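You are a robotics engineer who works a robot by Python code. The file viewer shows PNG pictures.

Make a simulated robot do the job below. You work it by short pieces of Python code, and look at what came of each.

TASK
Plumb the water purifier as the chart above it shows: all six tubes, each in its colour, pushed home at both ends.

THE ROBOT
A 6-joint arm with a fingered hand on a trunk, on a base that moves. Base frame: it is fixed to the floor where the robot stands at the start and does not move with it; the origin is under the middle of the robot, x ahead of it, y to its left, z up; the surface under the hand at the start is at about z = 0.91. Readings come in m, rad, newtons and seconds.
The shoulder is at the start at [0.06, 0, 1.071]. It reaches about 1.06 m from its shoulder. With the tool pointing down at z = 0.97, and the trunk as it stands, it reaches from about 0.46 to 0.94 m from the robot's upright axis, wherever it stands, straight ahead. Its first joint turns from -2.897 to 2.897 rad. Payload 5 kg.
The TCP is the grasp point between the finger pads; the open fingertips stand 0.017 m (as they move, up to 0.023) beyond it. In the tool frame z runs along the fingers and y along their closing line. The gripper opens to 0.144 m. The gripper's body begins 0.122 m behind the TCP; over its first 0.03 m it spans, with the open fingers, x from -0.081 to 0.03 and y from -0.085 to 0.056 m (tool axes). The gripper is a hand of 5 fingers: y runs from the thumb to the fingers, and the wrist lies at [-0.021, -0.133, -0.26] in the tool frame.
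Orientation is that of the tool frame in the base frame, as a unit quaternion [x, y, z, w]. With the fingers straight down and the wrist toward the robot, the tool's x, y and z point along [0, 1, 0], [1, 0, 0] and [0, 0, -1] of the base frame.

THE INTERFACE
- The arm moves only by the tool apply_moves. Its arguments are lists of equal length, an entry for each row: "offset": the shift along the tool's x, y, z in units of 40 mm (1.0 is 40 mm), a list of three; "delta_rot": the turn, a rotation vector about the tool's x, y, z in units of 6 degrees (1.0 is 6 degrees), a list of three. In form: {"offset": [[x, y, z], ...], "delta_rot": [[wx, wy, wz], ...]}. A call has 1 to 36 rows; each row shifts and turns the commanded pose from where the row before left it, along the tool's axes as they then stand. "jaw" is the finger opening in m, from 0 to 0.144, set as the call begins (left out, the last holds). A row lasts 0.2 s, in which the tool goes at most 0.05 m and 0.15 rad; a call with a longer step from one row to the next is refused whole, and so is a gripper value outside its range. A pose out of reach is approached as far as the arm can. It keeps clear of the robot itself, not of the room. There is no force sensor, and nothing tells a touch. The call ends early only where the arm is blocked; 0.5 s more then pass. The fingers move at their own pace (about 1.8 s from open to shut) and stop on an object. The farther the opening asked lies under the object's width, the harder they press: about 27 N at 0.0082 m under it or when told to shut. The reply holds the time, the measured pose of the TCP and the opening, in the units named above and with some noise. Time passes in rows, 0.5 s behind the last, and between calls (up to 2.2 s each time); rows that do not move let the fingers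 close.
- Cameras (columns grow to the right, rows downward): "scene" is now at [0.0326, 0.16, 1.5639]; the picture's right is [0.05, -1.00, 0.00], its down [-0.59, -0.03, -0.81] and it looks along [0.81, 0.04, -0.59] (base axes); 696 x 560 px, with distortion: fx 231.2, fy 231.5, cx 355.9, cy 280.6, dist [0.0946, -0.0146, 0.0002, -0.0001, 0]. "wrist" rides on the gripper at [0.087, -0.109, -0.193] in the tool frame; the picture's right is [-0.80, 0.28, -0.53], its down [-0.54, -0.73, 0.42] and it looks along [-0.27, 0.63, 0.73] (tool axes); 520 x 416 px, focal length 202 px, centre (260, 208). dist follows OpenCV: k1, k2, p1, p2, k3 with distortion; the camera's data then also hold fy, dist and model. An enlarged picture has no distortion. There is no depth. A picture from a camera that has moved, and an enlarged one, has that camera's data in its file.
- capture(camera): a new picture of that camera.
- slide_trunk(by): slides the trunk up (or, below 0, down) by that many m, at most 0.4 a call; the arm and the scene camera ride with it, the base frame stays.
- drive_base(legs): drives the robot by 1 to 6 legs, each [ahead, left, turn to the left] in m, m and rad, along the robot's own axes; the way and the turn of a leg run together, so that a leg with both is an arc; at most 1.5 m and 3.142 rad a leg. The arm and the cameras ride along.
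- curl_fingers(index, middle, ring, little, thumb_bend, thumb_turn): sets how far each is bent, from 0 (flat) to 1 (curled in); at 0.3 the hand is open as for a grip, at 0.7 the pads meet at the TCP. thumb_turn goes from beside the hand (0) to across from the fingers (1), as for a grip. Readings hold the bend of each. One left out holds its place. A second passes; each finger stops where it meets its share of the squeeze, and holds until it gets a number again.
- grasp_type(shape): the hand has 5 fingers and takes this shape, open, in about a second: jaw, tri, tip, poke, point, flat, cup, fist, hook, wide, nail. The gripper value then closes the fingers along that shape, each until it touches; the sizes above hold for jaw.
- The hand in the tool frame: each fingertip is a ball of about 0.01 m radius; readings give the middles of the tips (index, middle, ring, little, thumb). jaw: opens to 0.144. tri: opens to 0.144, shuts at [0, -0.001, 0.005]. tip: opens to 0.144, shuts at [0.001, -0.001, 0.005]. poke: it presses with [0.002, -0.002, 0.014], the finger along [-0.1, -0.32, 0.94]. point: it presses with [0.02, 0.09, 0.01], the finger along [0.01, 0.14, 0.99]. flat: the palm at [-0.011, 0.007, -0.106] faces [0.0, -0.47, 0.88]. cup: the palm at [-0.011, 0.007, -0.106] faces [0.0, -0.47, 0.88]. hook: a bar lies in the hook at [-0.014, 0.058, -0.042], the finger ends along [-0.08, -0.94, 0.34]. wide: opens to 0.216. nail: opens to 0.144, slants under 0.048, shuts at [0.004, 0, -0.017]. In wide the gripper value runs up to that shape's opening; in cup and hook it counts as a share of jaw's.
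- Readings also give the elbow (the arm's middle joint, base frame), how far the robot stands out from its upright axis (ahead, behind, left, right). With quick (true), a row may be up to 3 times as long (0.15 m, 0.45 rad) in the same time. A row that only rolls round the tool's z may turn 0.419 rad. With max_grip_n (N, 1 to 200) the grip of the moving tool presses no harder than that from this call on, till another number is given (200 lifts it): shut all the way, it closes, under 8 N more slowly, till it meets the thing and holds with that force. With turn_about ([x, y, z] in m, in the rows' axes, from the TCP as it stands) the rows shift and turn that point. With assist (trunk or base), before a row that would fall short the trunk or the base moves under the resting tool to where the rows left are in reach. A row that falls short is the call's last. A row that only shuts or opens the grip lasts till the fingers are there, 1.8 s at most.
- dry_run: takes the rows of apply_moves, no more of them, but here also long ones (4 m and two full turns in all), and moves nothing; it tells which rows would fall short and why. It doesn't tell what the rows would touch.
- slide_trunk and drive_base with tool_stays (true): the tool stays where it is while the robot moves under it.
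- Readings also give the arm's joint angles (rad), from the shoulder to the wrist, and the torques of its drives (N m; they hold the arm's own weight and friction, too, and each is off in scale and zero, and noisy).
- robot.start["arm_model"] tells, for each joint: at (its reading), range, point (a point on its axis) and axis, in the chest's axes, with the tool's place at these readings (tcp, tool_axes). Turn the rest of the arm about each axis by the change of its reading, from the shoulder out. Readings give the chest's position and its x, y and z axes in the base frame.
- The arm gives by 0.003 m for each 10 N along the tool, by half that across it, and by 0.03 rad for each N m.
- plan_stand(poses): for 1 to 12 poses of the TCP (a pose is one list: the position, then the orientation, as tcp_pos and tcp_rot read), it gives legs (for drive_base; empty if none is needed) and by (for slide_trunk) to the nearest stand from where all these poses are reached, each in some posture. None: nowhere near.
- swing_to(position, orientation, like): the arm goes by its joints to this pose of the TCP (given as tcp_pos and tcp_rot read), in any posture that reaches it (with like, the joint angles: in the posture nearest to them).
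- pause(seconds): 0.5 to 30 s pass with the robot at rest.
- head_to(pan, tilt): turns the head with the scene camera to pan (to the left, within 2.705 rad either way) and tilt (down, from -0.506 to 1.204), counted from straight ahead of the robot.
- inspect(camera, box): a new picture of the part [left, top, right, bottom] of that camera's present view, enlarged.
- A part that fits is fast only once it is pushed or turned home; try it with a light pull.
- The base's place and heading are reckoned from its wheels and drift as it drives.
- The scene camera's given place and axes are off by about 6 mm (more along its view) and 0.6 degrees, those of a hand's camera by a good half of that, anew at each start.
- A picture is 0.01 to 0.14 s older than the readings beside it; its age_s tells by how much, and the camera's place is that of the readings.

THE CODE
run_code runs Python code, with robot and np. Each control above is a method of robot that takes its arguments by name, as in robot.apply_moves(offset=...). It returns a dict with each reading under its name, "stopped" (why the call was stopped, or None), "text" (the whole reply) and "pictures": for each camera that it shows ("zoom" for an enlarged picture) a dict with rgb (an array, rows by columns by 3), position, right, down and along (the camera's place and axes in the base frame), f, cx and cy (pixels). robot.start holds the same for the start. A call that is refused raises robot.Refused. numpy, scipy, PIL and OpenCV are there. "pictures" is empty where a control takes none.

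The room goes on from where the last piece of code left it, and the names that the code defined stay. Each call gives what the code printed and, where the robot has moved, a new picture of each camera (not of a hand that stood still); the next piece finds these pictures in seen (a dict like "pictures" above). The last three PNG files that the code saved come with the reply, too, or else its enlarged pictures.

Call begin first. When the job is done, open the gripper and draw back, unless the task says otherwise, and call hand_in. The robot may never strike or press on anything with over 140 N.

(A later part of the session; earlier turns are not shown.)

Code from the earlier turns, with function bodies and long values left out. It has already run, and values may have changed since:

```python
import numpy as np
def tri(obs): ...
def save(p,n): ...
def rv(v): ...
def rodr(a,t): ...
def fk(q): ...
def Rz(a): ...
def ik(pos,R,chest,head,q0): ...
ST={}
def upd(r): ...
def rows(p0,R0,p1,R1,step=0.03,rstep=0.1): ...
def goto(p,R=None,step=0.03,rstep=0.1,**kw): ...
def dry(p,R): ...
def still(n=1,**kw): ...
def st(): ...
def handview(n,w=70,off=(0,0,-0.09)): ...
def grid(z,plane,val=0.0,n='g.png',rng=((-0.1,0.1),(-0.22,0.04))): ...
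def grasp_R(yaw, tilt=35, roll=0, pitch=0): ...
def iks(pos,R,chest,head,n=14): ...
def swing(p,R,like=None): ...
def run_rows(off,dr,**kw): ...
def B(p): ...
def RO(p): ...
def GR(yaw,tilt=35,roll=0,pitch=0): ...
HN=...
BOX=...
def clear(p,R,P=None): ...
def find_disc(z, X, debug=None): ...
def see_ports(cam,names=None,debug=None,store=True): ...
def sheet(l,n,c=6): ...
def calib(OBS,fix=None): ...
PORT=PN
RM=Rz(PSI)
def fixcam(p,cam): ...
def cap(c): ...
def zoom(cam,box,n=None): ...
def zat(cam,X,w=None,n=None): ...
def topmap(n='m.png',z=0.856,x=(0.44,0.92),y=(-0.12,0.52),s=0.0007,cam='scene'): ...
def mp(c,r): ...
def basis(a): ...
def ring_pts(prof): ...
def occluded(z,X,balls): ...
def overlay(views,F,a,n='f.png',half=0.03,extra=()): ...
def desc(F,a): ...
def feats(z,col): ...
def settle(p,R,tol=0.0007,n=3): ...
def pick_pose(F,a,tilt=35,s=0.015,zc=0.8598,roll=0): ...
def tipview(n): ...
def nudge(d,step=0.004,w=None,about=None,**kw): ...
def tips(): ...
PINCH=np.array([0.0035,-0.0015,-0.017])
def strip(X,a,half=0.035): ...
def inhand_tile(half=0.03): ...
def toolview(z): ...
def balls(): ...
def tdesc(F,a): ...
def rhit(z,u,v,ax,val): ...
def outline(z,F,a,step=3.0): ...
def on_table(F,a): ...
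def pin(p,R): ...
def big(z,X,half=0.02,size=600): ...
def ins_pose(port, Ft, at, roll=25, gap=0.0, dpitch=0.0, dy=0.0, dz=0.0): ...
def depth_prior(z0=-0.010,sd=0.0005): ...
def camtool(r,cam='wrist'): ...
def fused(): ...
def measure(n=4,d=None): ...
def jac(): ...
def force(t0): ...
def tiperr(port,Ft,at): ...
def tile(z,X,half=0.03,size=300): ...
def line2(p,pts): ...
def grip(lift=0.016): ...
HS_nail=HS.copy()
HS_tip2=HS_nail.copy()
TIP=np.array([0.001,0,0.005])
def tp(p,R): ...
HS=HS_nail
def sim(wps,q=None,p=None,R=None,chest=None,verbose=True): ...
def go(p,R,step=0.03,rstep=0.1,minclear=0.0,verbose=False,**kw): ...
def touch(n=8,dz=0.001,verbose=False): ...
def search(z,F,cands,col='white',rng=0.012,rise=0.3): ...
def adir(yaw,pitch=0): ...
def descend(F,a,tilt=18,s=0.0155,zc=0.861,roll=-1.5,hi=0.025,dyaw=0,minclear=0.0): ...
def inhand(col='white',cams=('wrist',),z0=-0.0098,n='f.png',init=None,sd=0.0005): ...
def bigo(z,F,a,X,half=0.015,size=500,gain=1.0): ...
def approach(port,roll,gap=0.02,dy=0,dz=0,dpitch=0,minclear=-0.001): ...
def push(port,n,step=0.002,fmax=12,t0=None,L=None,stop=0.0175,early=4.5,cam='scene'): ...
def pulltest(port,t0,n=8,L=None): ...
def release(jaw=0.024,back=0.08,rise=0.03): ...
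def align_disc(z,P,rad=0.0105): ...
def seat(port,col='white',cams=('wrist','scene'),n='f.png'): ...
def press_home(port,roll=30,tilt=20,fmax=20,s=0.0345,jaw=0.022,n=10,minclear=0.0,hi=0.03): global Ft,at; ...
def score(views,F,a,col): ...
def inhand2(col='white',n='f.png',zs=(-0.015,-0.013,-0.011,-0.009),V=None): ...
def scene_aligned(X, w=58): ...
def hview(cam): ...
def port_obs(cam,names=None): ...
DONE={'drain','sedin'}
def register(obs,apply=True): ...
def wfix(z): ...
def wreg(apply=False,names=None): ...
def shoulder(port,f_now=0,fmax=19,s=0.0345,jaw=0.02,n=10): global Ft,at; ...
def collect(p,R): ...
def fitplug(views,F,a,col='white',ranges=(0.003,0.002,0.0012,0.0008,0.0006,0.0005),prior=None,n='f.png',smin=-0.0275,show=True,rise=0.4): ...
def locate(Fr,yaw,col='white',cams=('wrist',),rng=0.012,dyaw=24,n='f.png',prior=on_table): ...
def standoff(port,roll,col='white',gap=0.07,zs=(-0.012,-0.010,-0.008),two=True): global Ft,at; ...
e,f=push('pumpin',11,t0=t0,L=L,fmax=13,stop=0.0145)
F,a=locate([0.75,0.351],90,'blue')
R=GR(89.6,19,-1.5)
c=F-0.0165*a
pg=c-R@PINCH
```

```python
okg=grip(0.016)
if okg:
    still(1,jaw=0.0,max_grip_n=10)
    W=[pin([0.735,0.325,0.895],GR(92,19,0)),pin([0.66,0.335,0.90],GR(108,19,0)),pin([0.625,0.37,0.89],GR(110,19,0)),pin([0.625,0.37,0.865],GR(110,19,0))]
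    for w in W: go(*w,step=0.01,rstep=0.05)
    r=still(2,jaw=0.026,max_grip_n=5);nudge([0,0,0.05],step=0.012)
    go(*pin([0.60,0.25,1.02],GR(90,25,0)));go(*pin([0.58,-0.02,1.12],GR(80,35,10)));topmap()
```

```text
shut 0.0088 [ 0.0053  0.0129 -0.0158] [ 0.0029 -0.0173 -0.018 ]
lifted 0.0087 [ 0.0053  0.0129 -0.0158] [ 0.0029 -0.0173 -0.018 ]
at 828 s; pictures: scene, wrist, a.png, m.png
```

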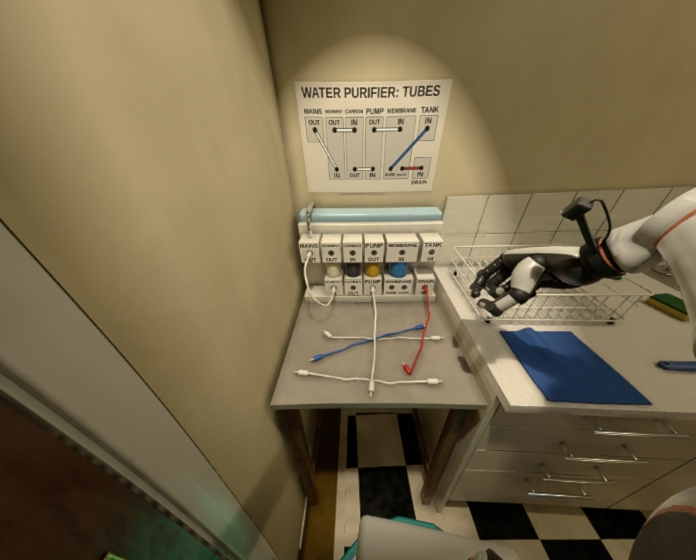

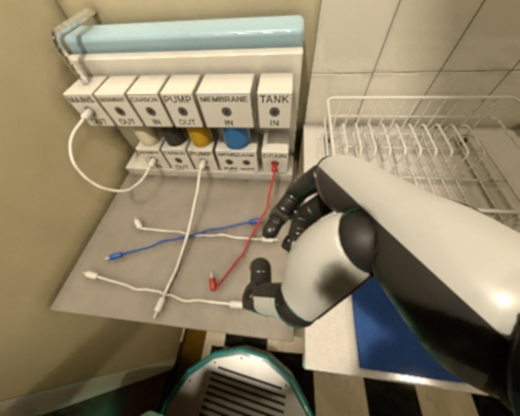

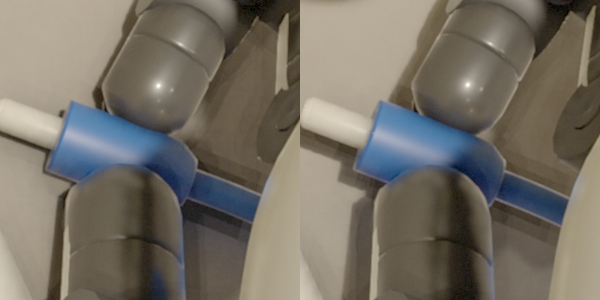

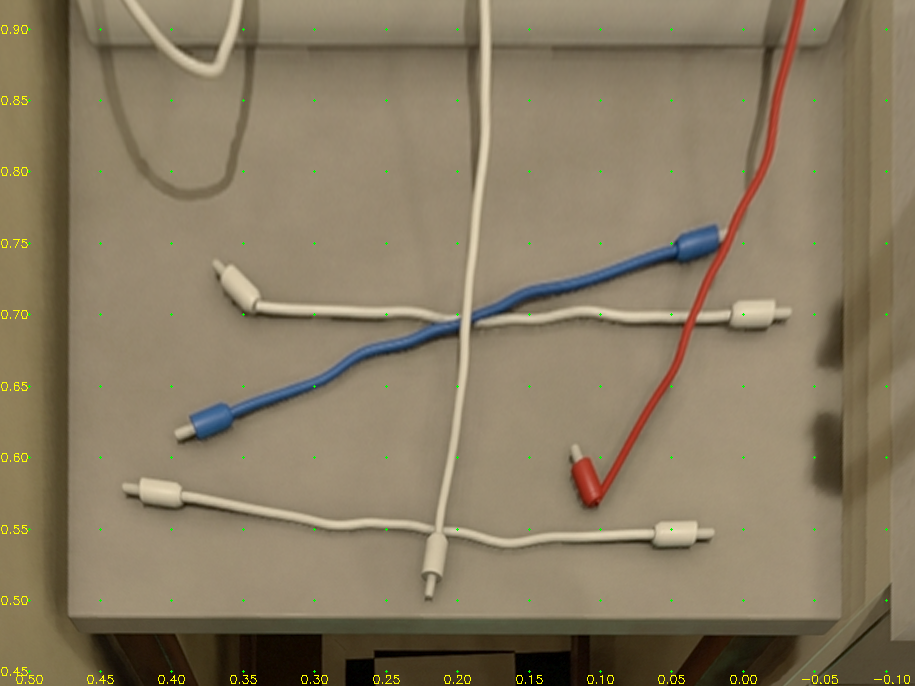

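```python
for w in [pin([0.60,0.15,1.03],GR(100,25,5)),pin([0.58,0.19,0.97],GR(135,20,0)),pin([0.56,0.20,0.93],GR(170,18,0))]: go(*w,verbose=True)
def free_z(F,a): return np.array([(F[2]-0.8585)/0.001,a[2]/0.05])
F,a=locate([0.514,0.218,0.858],173,cams=('wrist','scene'),prior=free_z,n='g.png')
descend(F,a,tilt=18,s=0.015)
okg=grip(0.02)
if okg:
    still(4,jaw=0.0,max_grip_n=22)
    go(*pin([0.55,0.22,0.93],GR(165,17,0)),step=0.01,rstep=0.05);measure(2)
    Ft,at=inhand2()
```

```text
q [ 0.09 -0.28  0.    2.07  0.32  1.21 -0.82] err 0.000 dq 0.08 min|q6| 1.21 margin 0.50 [(0.086, 'rack', 'lPIP'), (0.169, 'table', 'itip')]
q [ 0.02 -0.11  0.    2.06  0.39  1.38 -1.53] err 0.000 dq 0.11 min|q6| 1.24 margin 0.50 [(0.111, 'table', 'tIP'), (0.178, 'rack', 'j6')]
q [-0.07  0.11  0.    1.91  0.17  1.69 -2.09] err 0.000 dq 0.09 min|q6| 1.42 margin 0.52 [(0.071, 'table', 'itip'), (0.157, 'rack', 'j6')]
F [0.5146 0.2183 0.8592] yaw 170.4 pitch -3.1 score 2.34
q [-0.09  0.08  0.    2.07  0.27  1.56 -2.13] err 0.000 dq 0.08 min|q6| 1.56 margin 0.50 [(0.026, 'table', 'tIP'), (0.157, 'rack', 'j6')]
q [-0.09  0.11  0.    2.09  0.3   1.51 -2.14] err 0.000 dq 0.05 min|q6| 1.51 margin 0.47 [(0.005, 'table', 'tIP'), (0.151, 'rack', 'j6')]
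touch 2 [0.5303 0.2174 0.8621] [-0.1  0.6 -3. ] 0.0013
shut 0.0088 [ 0.0046  0.0132 -0.0165] [ 0.0031 -0.0182 -0.0178]
lifted 0.0088 [ 0.0046  0.0132 -0.0165] [ 0.0031 -0.0182 -0.0178]
scene shift px []
[2.68 3.1 ] tool F [ 0.0166 -0.0025 -0.0087] a [ 0.9598 -0.0569  0.2747] tilt 16.0 side -3.3 pivot [ 0.004  -0.0018 -0.0123]
[2.68 3.08] tool F [ 0.0165 -0.0025 -0.0087] a [ 0.9598 -0.0571  0.2746] tilt 16.0 side -3.3 pivot [ 0.004  -0.0018 -0.0122]
[2.68 3.08] tool F [ 0.0165 -0.0025 -0.0087] a [ 0.9598 -0.0566  0.2748] tilt 16.0 side -3.2 pivot [ 0.004  -0.0018 -0.0123]
open 0.0071 [ 0.0049  0.0131 -0.016 ] [ 0.0034 -0.0172 -0.0181]
at 852 s; pictures: scene, wrist, g.png, a.png, f.png
```

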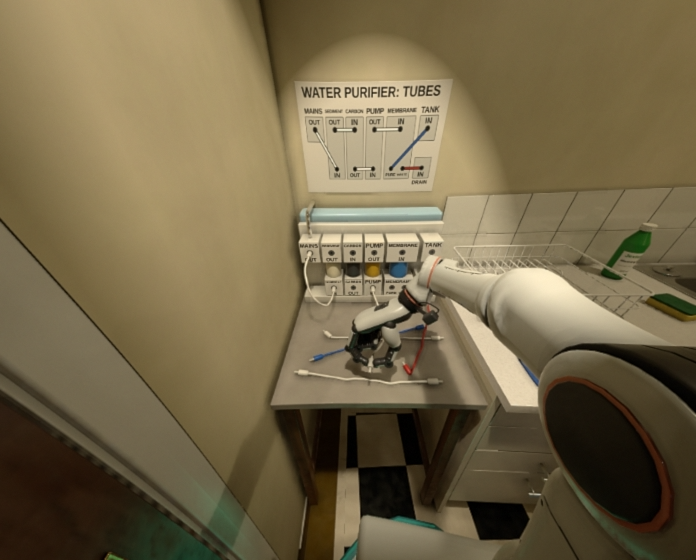

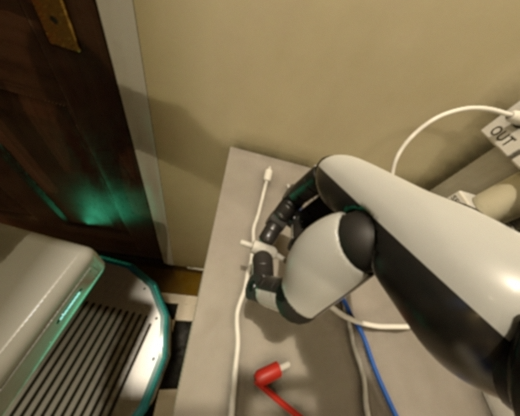

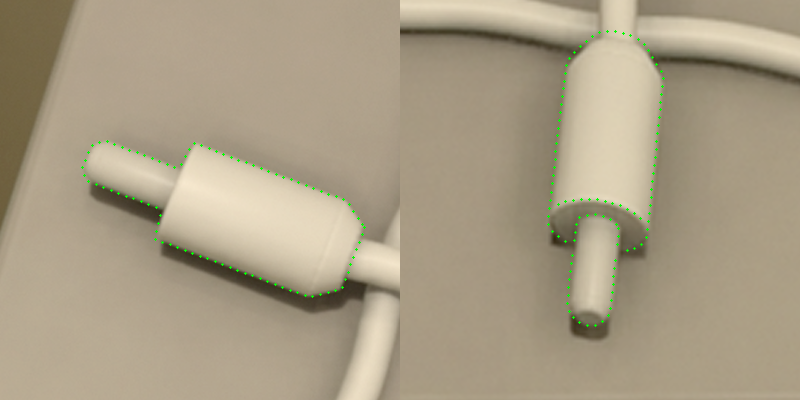

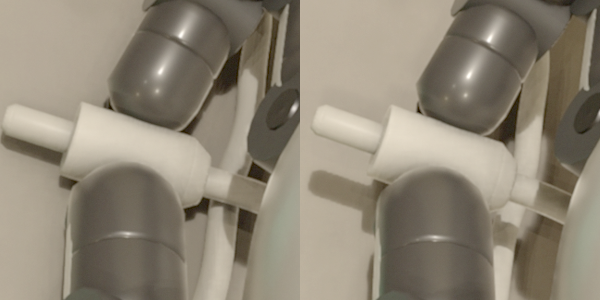

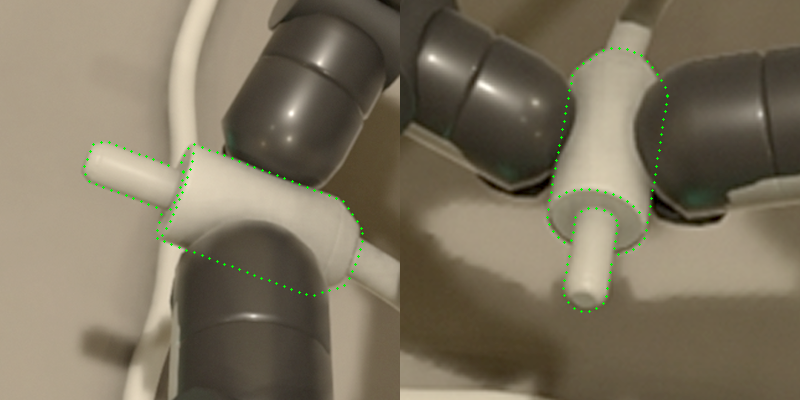

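```python
def clear(p,R,P=None):
    C=HS[:,:3]@R.T+p;r=HS[:,3]
    if P is not None:
        C=np.vstack([C,P[5],P[5]-0.06*(P[5]-P[4])/np.linalg.norm(P[5]-P[4]),P[4],P[3]]);r=np.r_[r,0.06,0.06,0.07,0.08]
    C=C@RM;out=[]
    for n,(lo,hi) in BOX.items():
        d=np.linalg.norm(np.maximum(0,np.maximum(np.array(lo)-C,C-np.array(hi))),axis=1)-r
        i=int(d.argmin());out.append((round(float(d[i]),3),n,HN[i]))
    for k in DONE-IGN:
        X=RO(PORT[k]);Q=np.c_[np.clip(C[:,0],X[0]-0.026,X[0]),np.full(len(C),X[1]),np.full(len(C),X[2])]
        d=np.linalg.norm(C-Q,axis=1)-r-0.0075;i=int(d.argmin());out.append((round(float(d[i]),3),k,HN[i]))
    return sorted(out)
IGN=set()
BOX['blocks']=([0.892,-0.045,0.85],[1,0.45,1.113])
for roll in (5,10,15,20): print(roll,clear(*ins_pose('carbout',Ft,at,roll))[:4])
W=[pin([0.60,0.26,0.96],GR(120,17,3)),pin([0.67,0.28,0.965],GR(70,17,8)),pin([0.75,0.27,0.95],GR(20,17,12))]
for w in W: go(*w,step=0.012,rstep=0.06,verbose=True);print(ST['r']['opening'])
Ft,at=inhand(z0=-0.011,init=(Ft,at))
ROLL=11;standoff('carbout',ROLL,gap=0.06)
```

```text
5 [(0.003, 'blocks', 'tIP'), (0.015, 'pumpin', 'iPIP'), (0.015, 'sedin', 'tIP'), (0.03, 'pipe', 'cam')]
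10 [(0.003, 'blocks', 'tIP'), (0.01, 'pumpin', 'iPIP'), (0.017, 'sedin', 'tIP'), (0.031, 'plate', 'cam')]
15 [(0.003, 'blocks', 'tIP'), (0.005, 'pumpin', 'iPIP'), (0.02, 'sedin', 'tIP'), (0.031, 'plate', 'cam')]
20 [(0.001, 'pumpin', 'iPIP'), (0.003, 'blocks', 'tIP'), (0.023, 'sedin', 'tIP'), (0.031, 'plinth', 'iDIP')]
q [-0.23 -0.18  0.    2.12  0.39  0.98 -0.95] err 0.000 dq 0.16 min|q6| 0.98 margin 0.45 [(0.074, 'table', 'itip'), (0.183, 'pumpin', 'lMCP')]
0.0034
q [-0.5  -0.12  0.    2.03 -0.43  0.8   0.75] err 0.000 dq 0.21 min|q6| 0.73 margin 0.44 [(0.101, 'table', 'itip'), (0.128, 'wall', 'cam')]
0.0041
q [-0.6   0.21  0.    1.67 -0.9   1.31  1.65] err 0.000 dq 0.16 min|q6| 0.83 margin 0.56 [(0.086, 'table', 'iDIP'), (0.093, 'pumpin', 'iPIP')]
0.0045
tool F [ 0.0178 -0.0025 -0.0077] a [0.9744 0.0058 0.225 ] tilt 13.0 side 0.3 pivot [ 0.004  -0.0026 -0.0109] open 0.0045 [ 0.0053  0.0108 -0.0156] [ 0.0043 -0.0167 -0.0186]
q [-0.58  0.53  0.    1.26 -1.01  1.68  1.69] err 0.000 dq 0.12 min|q6| 1.40 margin 0.99 [(0.029, 'blocks', 'cam'), (0.041, 'pumpin', 'iPIP')]
scene shift px []
tool F [ 0.0174 -0.0022 -0.0068] a [ 0.976  -0.0049  0.2179] tilt 12.6 side -0.3 pivot [ 0.004  -0.0022 -0.0098] open 0.0034 [ 0.0053  0.0114 -0.0151] [ 0.0043 -0.0167 -0.0186]
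[2.37 1.15] tool F [ 0.0172 -0.0019 -0.0061] a [ 0.9759 -0.0008  0.2184] tilt 12.6 side -0.0 pivot [ 0.004  -0.0019 -0.009 ]
[2.33 1.18] tool F [ 0.0171 -0.0017 -0.0058] a [0.9748 0.0005 0.2229] tilt 12.9 side 0.0 pivot [ 0.004  -0.0017 -0.0088]
[2.33 1.19] tool F [ 0.0171 -0.0017 -0.0058] a [0.9748 0.0008 0.223 ] tilt 12.9 side 0.0 pivot [ 0.004  -0.0018 -0.0088]
open 0.0034 [ 0.0053  0.0114 -0.0151] [ 0.0043 -0.0167 -0.0186]
(array([-0.0475,  0.0004,  0.0003]), array([0.313, 0.595])) wrist only (array([-0.0474,  0.0007,  0.0011]), array([0.5355, 0.6691]))
q [-0.54  0.74  0.    0.92 -1.07  1.82  1.53] err 0.000 dq 0.13 min|q6| 1.71 margin 0.88 [(0.004, 'blocks', 'itip'), (0.011, 'pumpin', 'iPIP')]
at 869 s; pictures: scene, wrist, g.png, f.png, a.png
```

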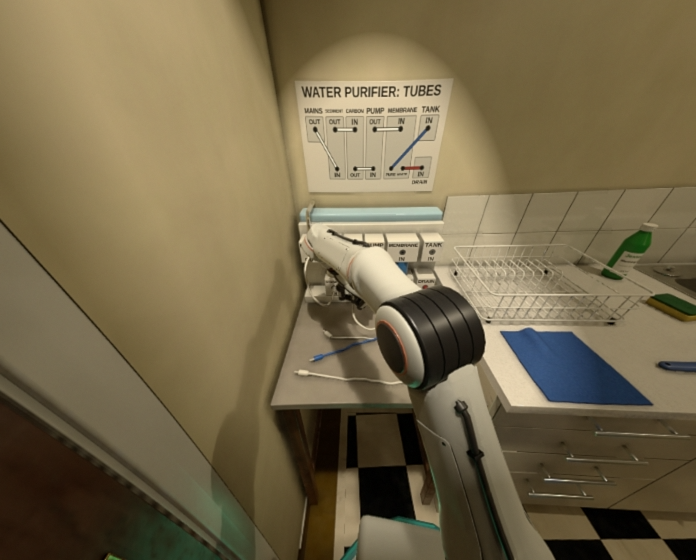

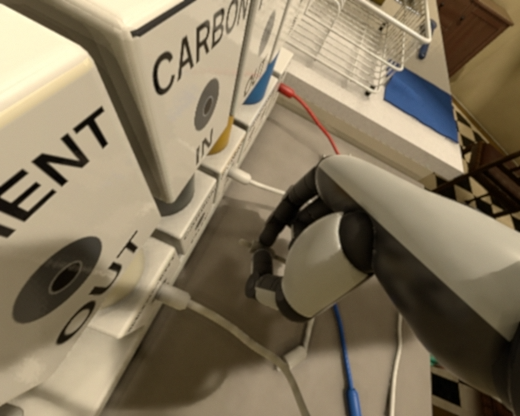

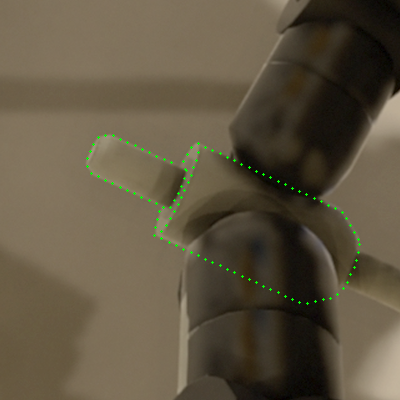

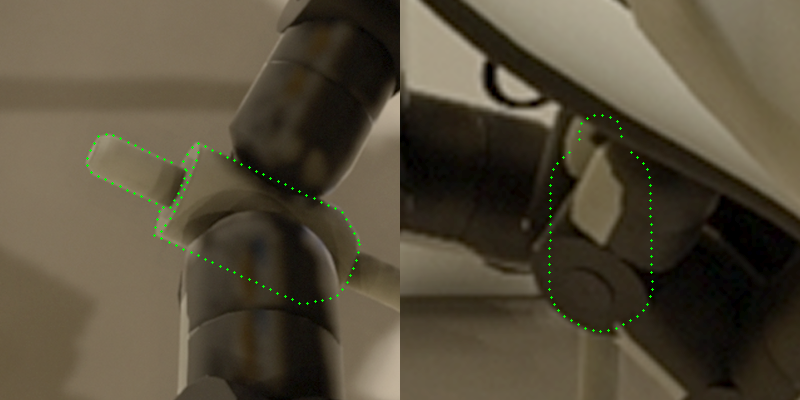

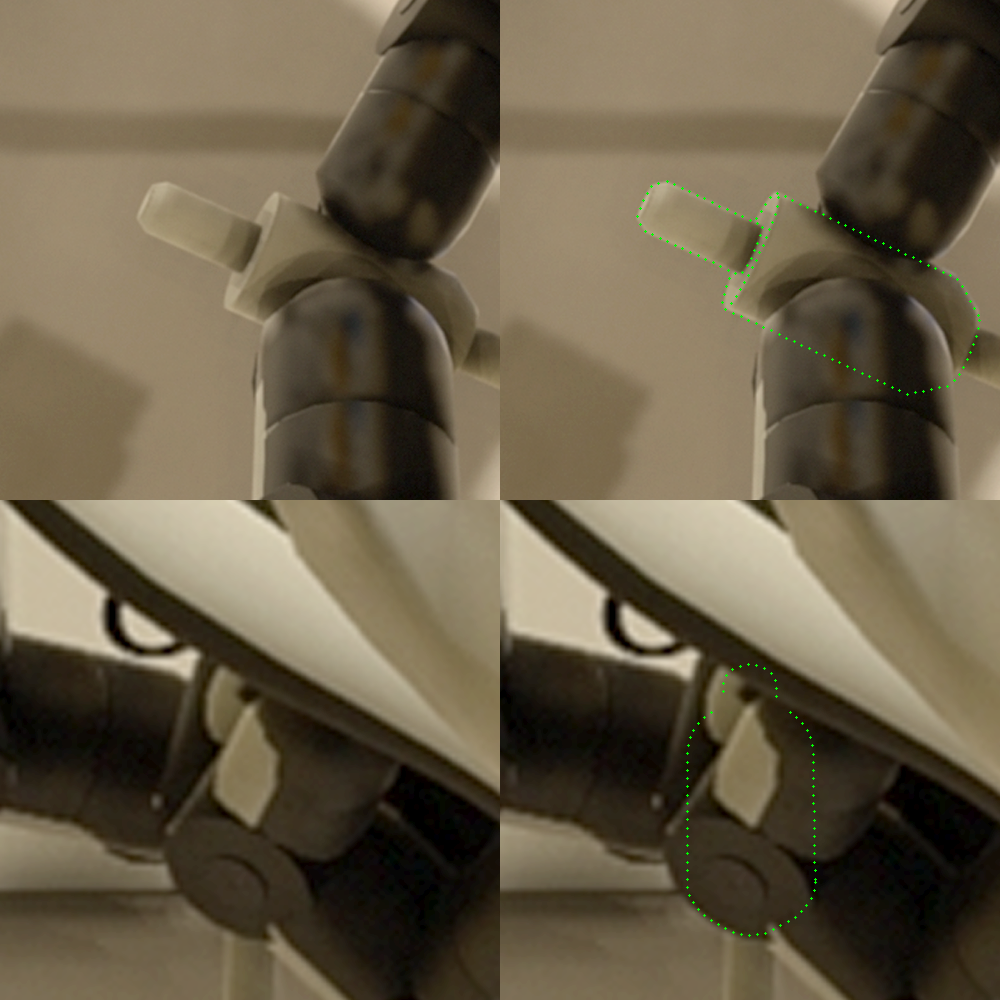

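```python
Ft,at=ST['w1']
t0=approach('carbout',ROLL,dpitch=-1.0)
e,f=push('carbout',11,t0=t0,fmax=13,stop=0.0145)
```

```text
before [-5.3  0.4  0.5] [-0.  1.]
0 tip mm [-0.4  0.4 -1.1] F [-0.3 -0.2  0.3] 0.0035 [ 0.0053  0.0114 -0.0151] [ 0.0043 -0.0167 -0.0186]
1 tip mm [1.2 0.2 0.3] F [-0.3 -0.1  0.5] 0.0035 [ 0.0053  0.0114 -0.0151] [ 0.0043 -0.0167 -0.0186]
2 tip mm [ 2.7 -0.9 -0.1] F [-0.4 -0.1  0.5] 0.0035 [ 0.0053  0.0114 -0.0151] [ 0.0043 -0.0167 -0.0186]
3 tip mm [ 4.2 -1.  -0. ] F [ 0.1  0.5 -0.7] 0.0045 [ 0.0053  0.011  -0.0155] [ 0.0028 -0.0165 -0.0177]
4 tip mm [ 5.  -0.3  0.4] F [ 1.9  0.2 -0.5] 0.0034 [ 0.0053  0.011  -0.0155] [ 0.0028 -0.0165 -0.0177]
5 tip mm [ 6.4 -1.1 -0.5] F [4.4 0.5 0.2] 0.0035 [ 0.0053  0.011  -0.0155] [ 0.0032 -0.015  -0.0183]
6 tip mm [ 7.  -0.6 -0.8] F [ 4.5  0.3 -0.4] 0.0031 [ 0.0053  0.011  -0.0155] [ 0.0032 -0.015  -0.0183]
7 tip mm [ 8.9 -1.  -0.5] F [7.1 0.5 0.8] 0.0031 [ 0.0053  0.011  -0.0155] [ 0.0019 -0.0145 -0.0185]
8 tip mm [10.   0.1 -0.8] F [9.  0.6 0.7] 0.0031 [ 0.0053  0.011  -0.0155] [ 0.0019 -0.0145 -0.0185]
9 tip mm [12.3 -0.8 -0.4] F [11.2  1.4  0.6] 0.0034 [ 0.0053  0.011  -0.0155] [ 0.0028 -0.0148 -0.0175]
10 tip mm [14.5 -0.3  0.3] F [ 9.   1.  -0.9] 0.0034 [ 0.0053  0.011  -0.0155] [ 0.0028 -0.0148 -0.0175]
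at 886 s; pictures: scene, wrist
```

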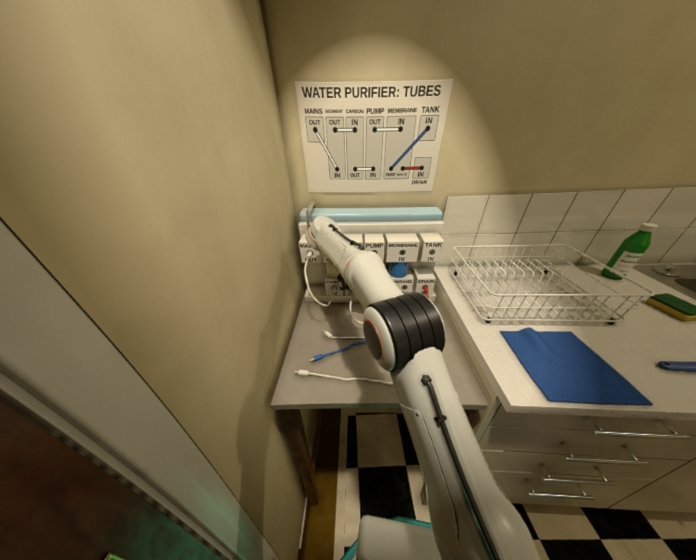

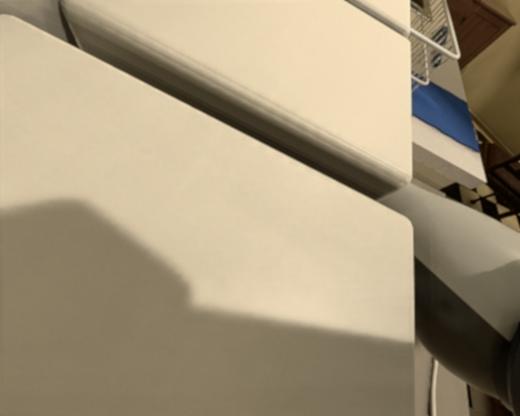

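```python
e,f=push('carbout',1,step=0.0015,t0=t0,fmax=15)
t0=shoulder('carbout',f[0],jaw=0.019);DONE.add('carbout')
def release(jaw=0.021,back=0.08,rise=0.03,side=0.0):
    r=still(3,jaw=jaw,max_grip_n=5);print('released',r['opening'],*tips())
    up=-ST['R'][:,2];up=up-(up@RM[:,0])*RM[:,0];up/=np.linalg.norm(up)
    nudge(B([-0.008,0,0])+0.002*up);nudge(B([-0.012,0,0])+0.025*up,step=0.008);nudge(B([-back,side,rise]),step=0.012)
release(jaw=0.019,side=-0.02,rise=0.04)
go(*pin([0.72,0.17,1.02],GR(30,30,30)));still(2)
seat('carbout')
go(*pin([0.58,-0.02,1.12],GR(80,35,10)));topmap()
```

```text
0 tip mm [16.7 -0.   0.1] F [8.8 0.6 0.8] 0.0034 [ 0.0053  0.011  -0.0155] [ 0.0028 -0.0148 -0.0175]
open 0.0202 [ 0.0039  0.019  -0.0156] [ 0.0027 -0.0211 -0.0179]
shut 0.0 [ 0.0051  0.008  -0.0146] [ 0.0026 -0.0131 -0.017 ] [0.8 0.4 0.6]
0 tip mm [11.  -0.7  0.4] F [6.1 1.  1.8] 0.0 [ 0.007   0.0081 -0.0151] [ 0.0037 -0.0119 -0.0174]
1 tip mm [11.4 -0.6  0.6] F [10.4  2.9  0.9] 0.0 [ 0.0071  0.0091 -0.0163] [ 0.0037 -0.0119 -0.0174]
2 tip mm [11.7 -0.5 -0.6] F [15.   2.5  1.2] 0.0 [ 0.0071  0.0091 -0.0163] [ 0.0037 -0.0119 -0.0174]
3 tip mm [12.1 -0.6 -0.6] F [17.6  2.6  1.5] 0.0 [ 0.0071  0.0091 -0.0163] [ 0.0037 -0.0119 -0.0174]
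4 tip mm [13.3 -1.1 -0.1] F [18.5  2.5  1.9] 0.0 [ 0.0071  0.0091 -0.0163] [ 0.0035 -0.0121 -0.018 ]
5 tip mm [13.6 -1.  -0.2] F [20.7  3.   2.1] 0.0 [ 0.0071  0.0091 -0.0163] [ 0.0035 -0.0121 -0.018 ]
unloaded [4.6 0.9 0.7]
released 0.0197 [ 0.0033  0.0204 -0.0156] [ 0.0029 -0.0203 -0.017 ]
carbout gap mm {'wrist': np.float64(0.6), 'scene': np.float64(0.8)}
at 911 s; pictures: scene, wrist, f.png, m.png
```

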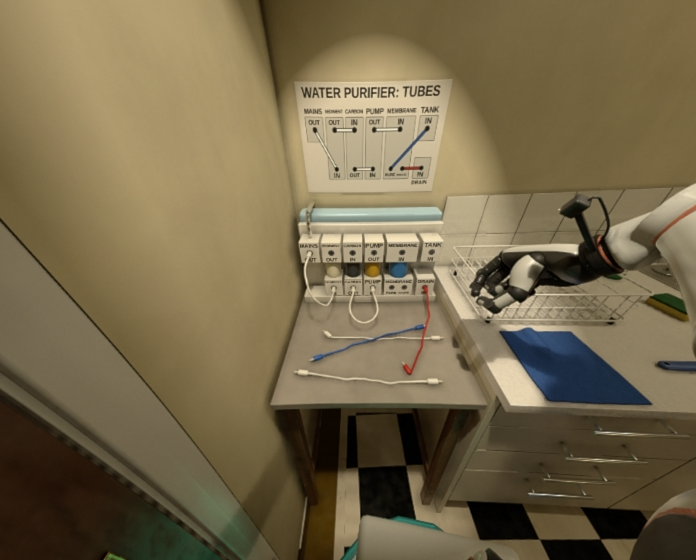

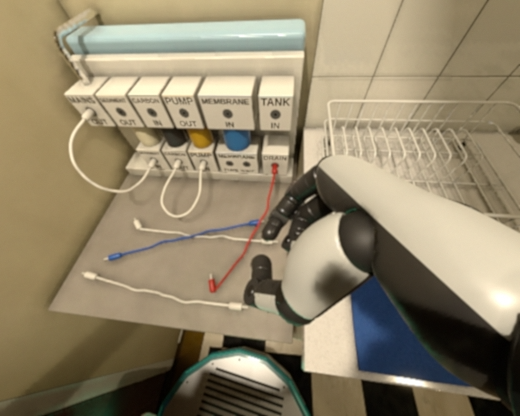

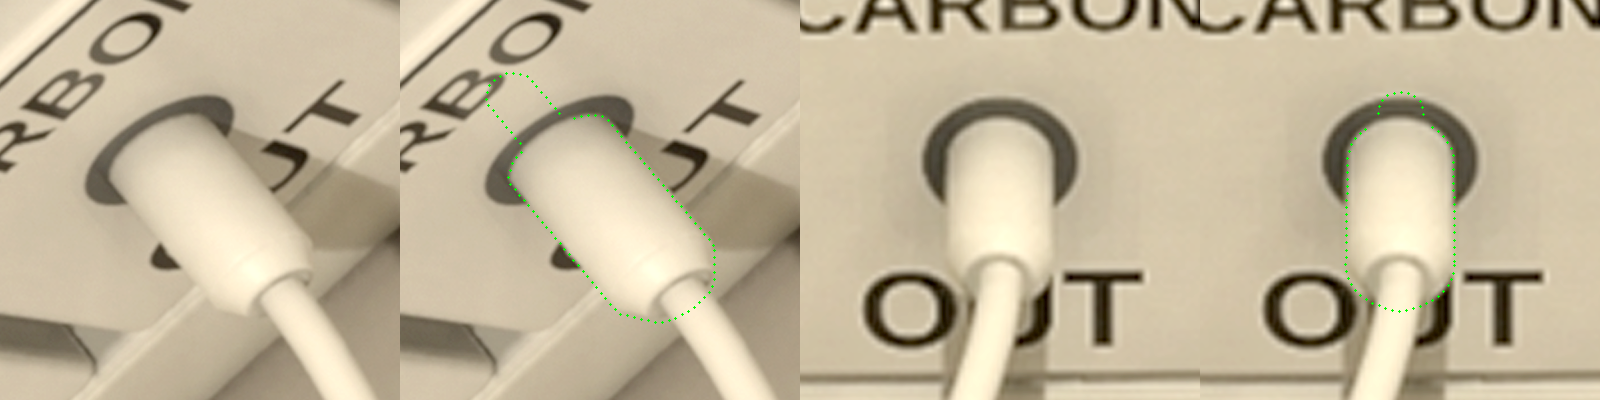

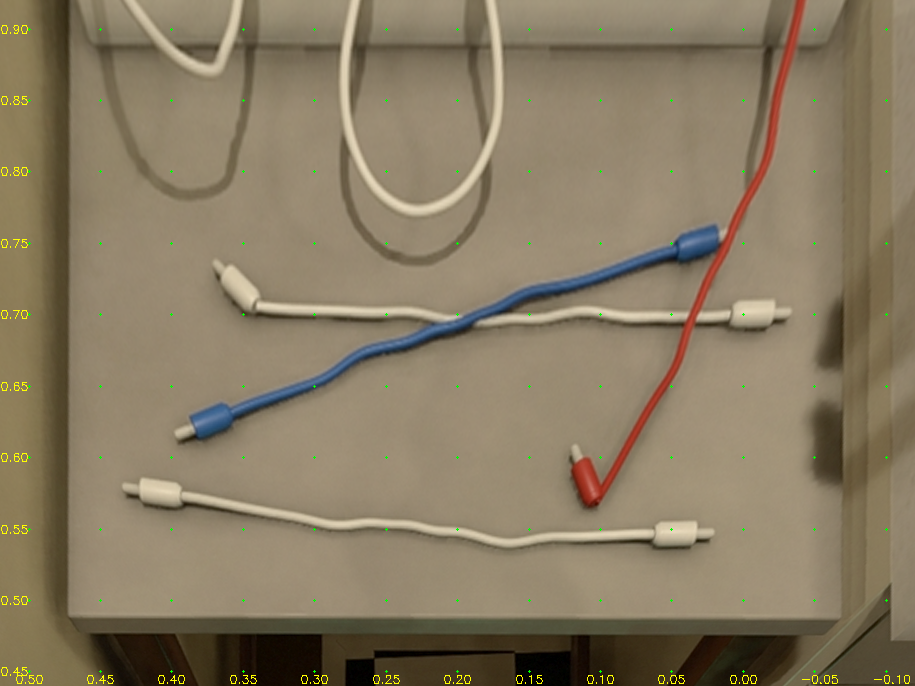

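```python
upd(robot.grasp_type(shape='tip'));r=still(3,jaw=0.0,max_grip_n=10);HS=HS_tip2
Rq=GR(80,15,0)
go(*tp([0.62,0.06,0.96],Rq),verbose=True)
F,a=locate([0.597,0.113],27,'red',cams=('wrist',),n='g.png')
X=F;sheet([big(zat(c,X),X,0.06,500)[0] for c in ('scene','wrist')],'a.png',2)
```

```text
q [ 0.16 -0.36  0.    2.23  0.25  0.8  -0.51] err 0.000 dq 0.14 min|q6| 0.80 margin 0.34 [(0.066, 'rack', 'lMCP'), (0.1, 'table', 'itip')]
F [0.5927 0.1156 0.8565] yaw 21.9 pitch -0.2 score 2.15
at 923 s; pictures: scene, wrist, g.png, a.png
```

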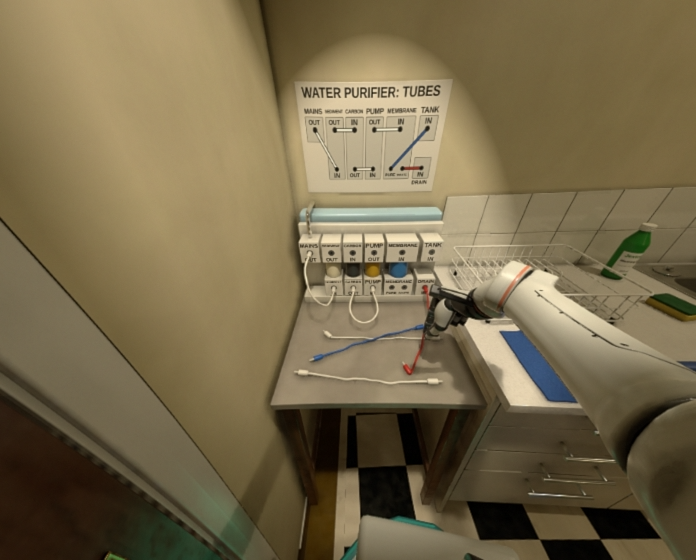

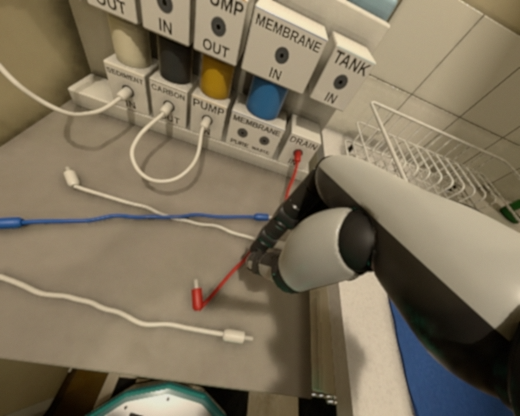

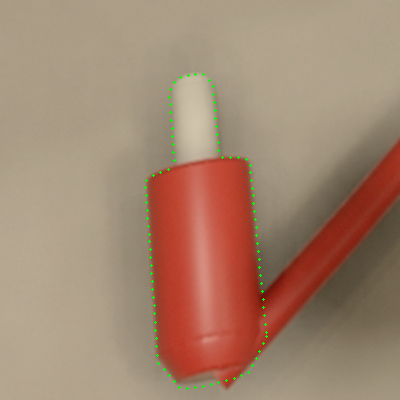

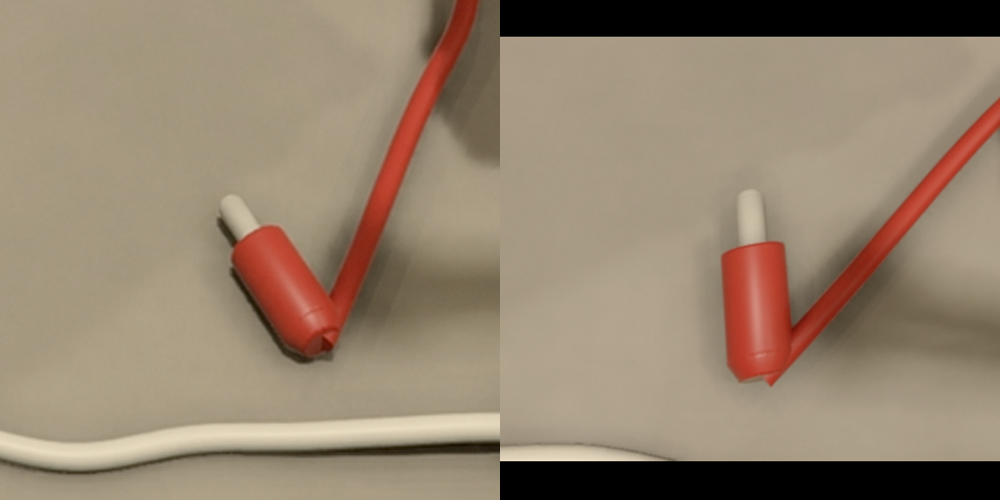

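```python
off=np.array([0.010,-0.002,0])
go(*tp(np.array([0.607,0.101,0.89])+off,Rq),verbose=True);measure(2,[0,0,0.0015])
go(*tp(np.array([0.607,0.101,0.8655])+off,Rq),step=0.006)
for an in [15,35,55,75,90]:
    q=np.array([0.566+0.037*np.cos(np.radians(an)),0.105+0.037*np.sin(np.radians(an)),0.8655]);cur=RO(ST['p']+ST['R']@TIP);d=q+off-cur;d[2]=0;nudge(B(d),step=0.005)
nudge(B([0.004,-0.002,0.003]));nudge([0,0,0.05],step=0.012);go(*tp([0.62,0.06,0.96],Rq))
upd(robot.grasp_type(shape='nail'));HS=HS_nail;still(2,jaw=0.026,max_grip_n=5)
X=B([0.57,0.13,0.8565]);sheet([big(zat(c,X),X,0.06,500)[0] for c in ('scene','wrist')],'a.png',2)
```

```text
q [ 0.04 -0.33  0.    2.39  0.33  0.55 -0.41] err 0.000 dq 0.09 min|q6| 0.55 margin 0.18 [(0.03, 'table', 'itip'), (0.093, 'rack', 'lMCP')]
at 939 s; pictures: scene, wrist, a.png
```

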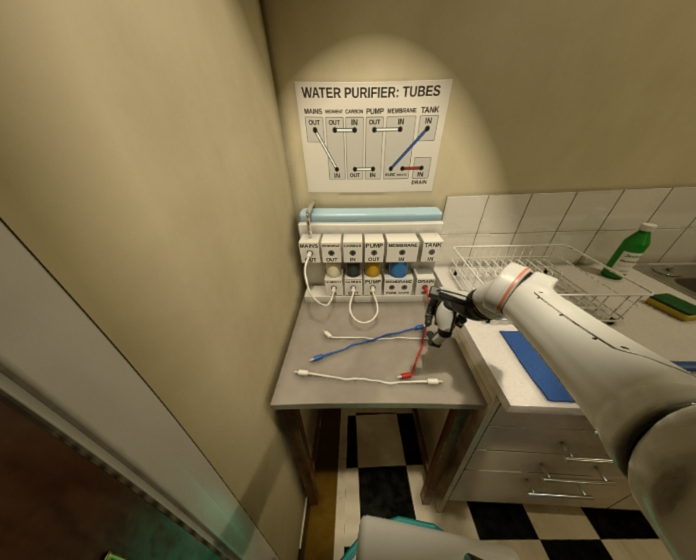

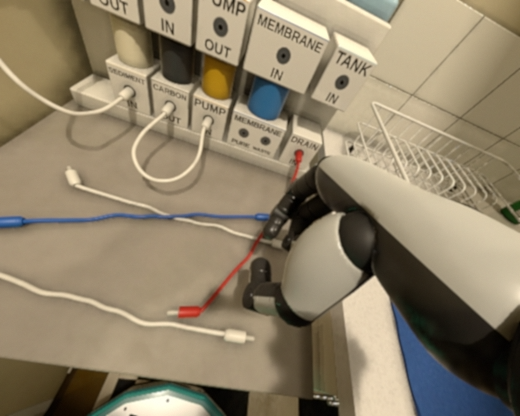

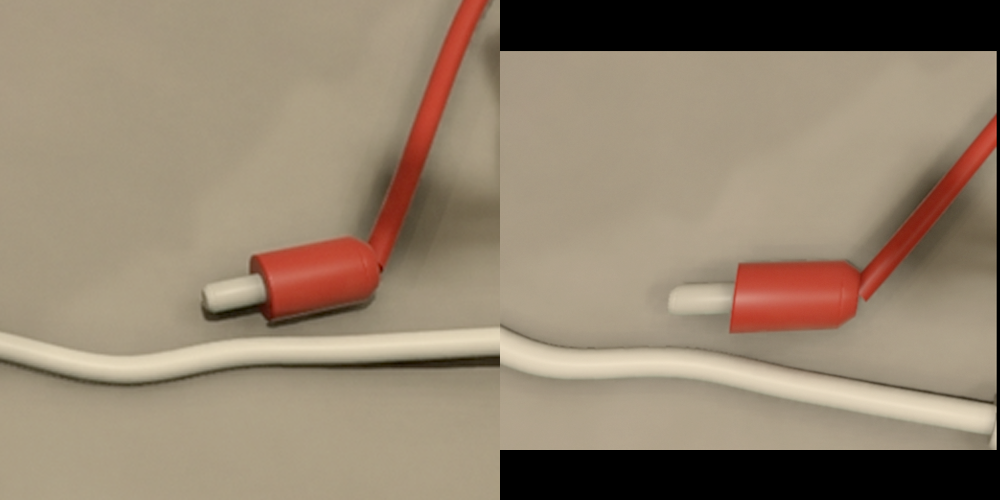

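```python
F,a=locate([0.546,0.034],-90,cams=('scene',),n='g.png')
R=GR(90,8,-1.5);c=F-0.014*a;c[2]=0.8635
go(c-R@PINCH+[0,0,0.035],R,verbose=True);measure(2,[0,0,0.0015]);go(c-R@PINCH,R,step=0.008,verbose=True)
still(2,jaw=0.016,max_grip_n=3)
nudge(B([-0.036,0.008,0]),step=0.006)
still(2,jaw=0.026,max_grip_n=5);nudge([0,0,0.05],step=0.012)
go(*pin([0.58,-0.02,1.08],GR(80,30,10)));topmap()
```

```text
F [0.546  0.0351 0.8565] yaw -88.8 pitch -0.3 score 2.37
q [ 0.25 -0.49  0.    2.52  0.46  0.7  -0.96] err 0.000 dq 0.12 min|q6| 0.70 margin 0.05 [(0.039, 'table', 'tIP'), (0.066, 'counter', 'lPIP')]
q [ 0.25 -0.42  0.    2.57  0.59  0.61 -1.06] err 0.001 dq 0.07 min|q6| 0.61 margin 0.00 [(0.004, 'table', 'tIP'), (0.059, 'counter', 'lMCP')]
q [ 0.25 -0.42  0.    2.57  0.59  0.61 -1.06] err 0.001 dq 0.07 min|q6| 0.61 margin 0.00 [(0.004, 'table', 'tIP'), (0.059, 'counter', 'lMCP')]
Traceback (most recent call last):
  File "code101", line 3, in <module>
    go(c-R@PINCH+[0,0,0.035],R,verbose=True);measure(2,[0,0,0.0015]);go(c-R@PINCH,R,step=0.008,verbose=True)
                                                                     ~~^^^^^^^^^^^^^^^^^^^^^^^^^^^^^^^^^^^^^
  File "code59", line 20, in go
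    sim([(p,R)]);raise RuntimeError('path not ok')
                 ^^^^^^^^^^^^^^^^^^^^^^^^^^^^^^^^^
RuntimeError: path not ok
at 944 s; pictures: scene, wrist, g.png
```

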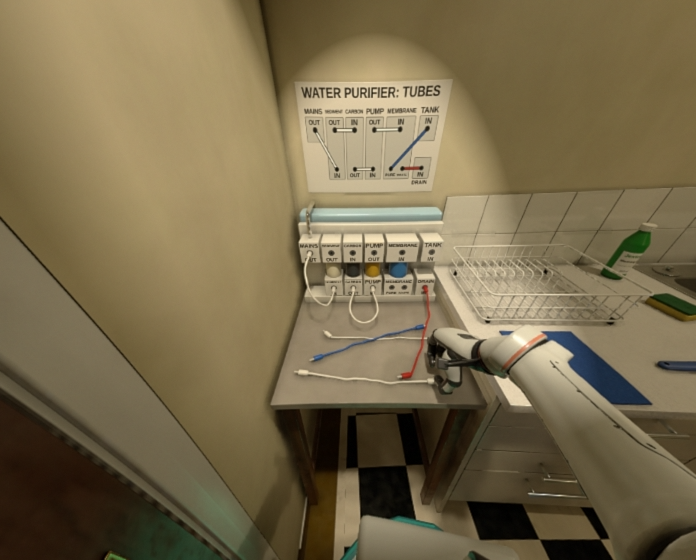

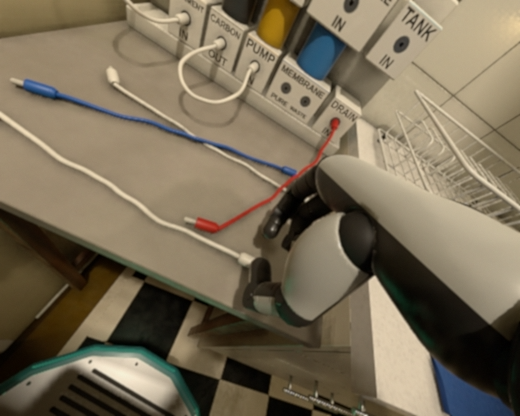

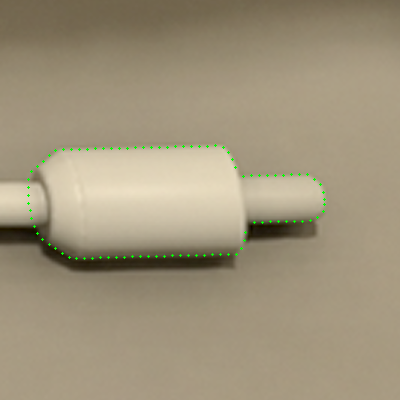

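```python
import inspect as _i
st()
```

```text
p [0.535  0.125  0.8829] quat [0.652, 0.755, 0.056, -0.043] open 0.0264 q [ 0.246 -0.485  0.     2.512  0.45   0.707 -0.96 ] chest [0.098  0.1103 0.948 ] hd 0.002
at 944 s; pictures: none, as the robot has not moved
```

```python
go(*pin([0.60,0.10,1.0],GR(80,25,0)),verbose=True)
r=upd(robot.drive_base(legs=[[-0.06,-0.008,0]]));print(r['robot x, y, heading']);st()
OB2=[]; collect(*pin([0.72,0.15,0.98],GR(0,30,30))); collect(*pin([0.74,0.13,0.97],GR(30,30,50))); collect(*pin([0.72,0.20,0.97],GR(90,20,0))); register(OB2,True)
go(*pin([0.58,-0.02,1.12],GR(80,35,10)),verbose=True)
topmap()
```

```text
q [ 0.17 -0.44  0.    2.29  0.42  0.88 -0.57] err 0.000 dq 0.08 min|q6| 0.75 margin 0.10 [(0.06, 'table', 'tIP'), (0.08, 'counter', 'lPIP')]
[0.0354, 0.1003, -0.001]
p [0.5221 0.18   0.9819] quat [0.702, 0.678, 0.155, -0.153] open 0.0264 q [ 0.164 -0.435  0.     2.285  0.419  0.876 -0.569] chest [0.0372 0.1015 0.9488] hd -0.001
[('membin', [-1.0, -1.2, -0.9]), ('pure', [-1.4, -1.0, -0.8]), ('waste', [-1.2, -1.0, -0.5])]
[('membin', [-0.3, 0.5, -0.2]), ('pure', [-0.6, 0.4, -0.2]), ('waste', [-0.3, 0.1, -0.1])]
[('sedout', [-0.3, 0.3, -0.5]), ('carbin', [-0.2, 0.1, -0.4]), ('pumpout', [-0.2, -0.3, -0.4]), ('membin', [-0.3, -0.6, -0.1]), ('tank', [-0.7, -0.9, 0.1])]
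register ['membin', 'pure', 'waste', 'membin', 'pure', 'waste', 'sedout', 'carbin', 'pumpout', 'membin', 'tank'] [-1.3  -0.35  1.37] rms mm 0.47
q [ 0.48 -0.07  0.    1.69  0.24  1.55 -0.76] err 0.000 dq 0.10 min|q6| 0.76 margin 0.72 [(0.078, 'rack', 'lPIP'), (0.118, 'pumpin', 'iDIP')]
at 975 s; pictures: scene, wrist, m.png
```

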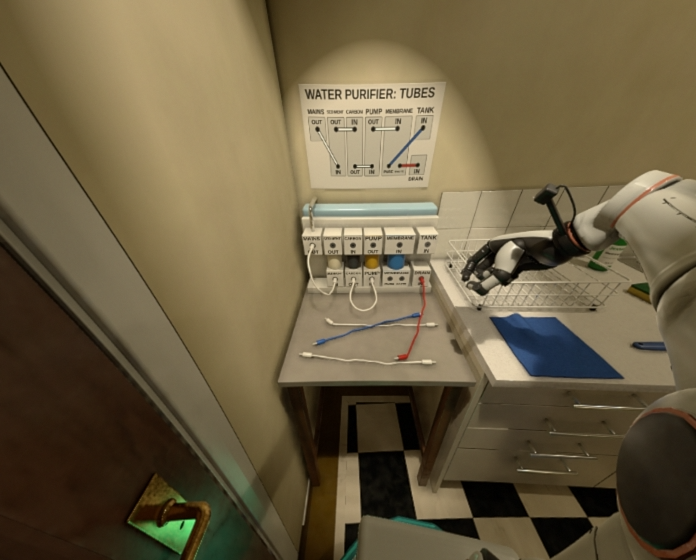

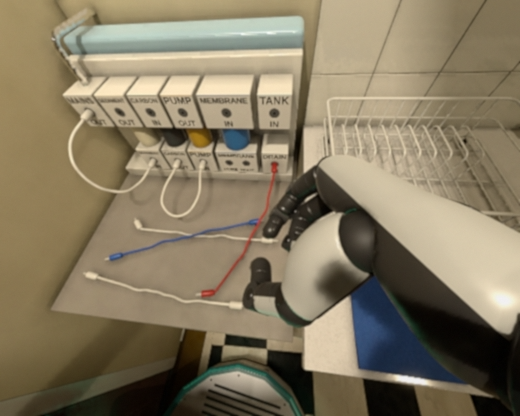

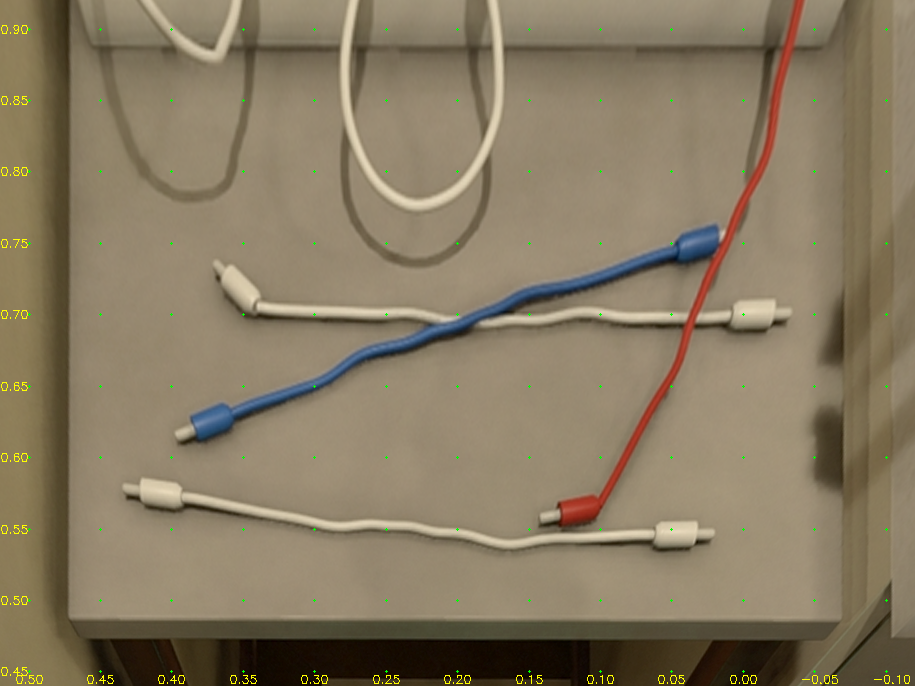

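```python
R=GR(90,8,-1.5)
print(sim([pin([0.58,0.03,1.0],GR(90,20,0)),pin([0.546,0.049,0.90],R),pin([0.546,0.049,0.862],R),pin([0.511,0.052,0.866],R)]))
```

```text
q [ 0.31 -0.19  0.    2.06  0.43  1.05 -0.96] err 0.000 dq 0.10 min|q6| 1.05 margin 0.50 [(0.062, 'rack', 'lMCP'), (0.11, 'counter', 'lPIP')]
q [ 0.17 -0.3   0.    2.37  0.47  0.61 -0.89] err 0.000 dq 0.12 min|q6| 0.61 margin 0.19 [(0.04, 'table', 'tIP'), (0.067, 'counter', 'lPIP')]
q [ 0.17 -0.24  0.    2.43  0.64  0.51 -1.02] err 0.000 dq 0.09 min|q6| 0.51 margin 0.14 [(0.002, 'table', 'tIP'), (0.058, 'counter', 'lMCP')]
q [ 0.2  -0.35  0.    2.51  0.6   0.56 -1.02] err 0.000 dq 0.06 min|q6| 0.54 margin 0.06 [(0.004, 'table', 'tIP'), (0.06, 'counter', 'lMCP')]
(True, array([ 0.1999, -0.3529,  0.    ,  2.5091,  0.5987,  0.5604, -1.0198]))
at 975 s; pictures: none, as the robot has not moved
```

```python
go(*pin([0.58,0.03,1.0],GR(90,20,0)));go(*pin([0.546,0.049,0.90],R))
F,a=locate([0.546,0.034],-90,'white')
print(RO(F),RO(a))
```

```text
F [0.5442 0.0366 0.8565] yaw -88.5 pitch -0.0 score 1.26
[0.5442 0.0366 0.8565] [ 0.0255 -0.9997 -0.0004]
at 981 s; pictures: scene, wrist, f.png
```

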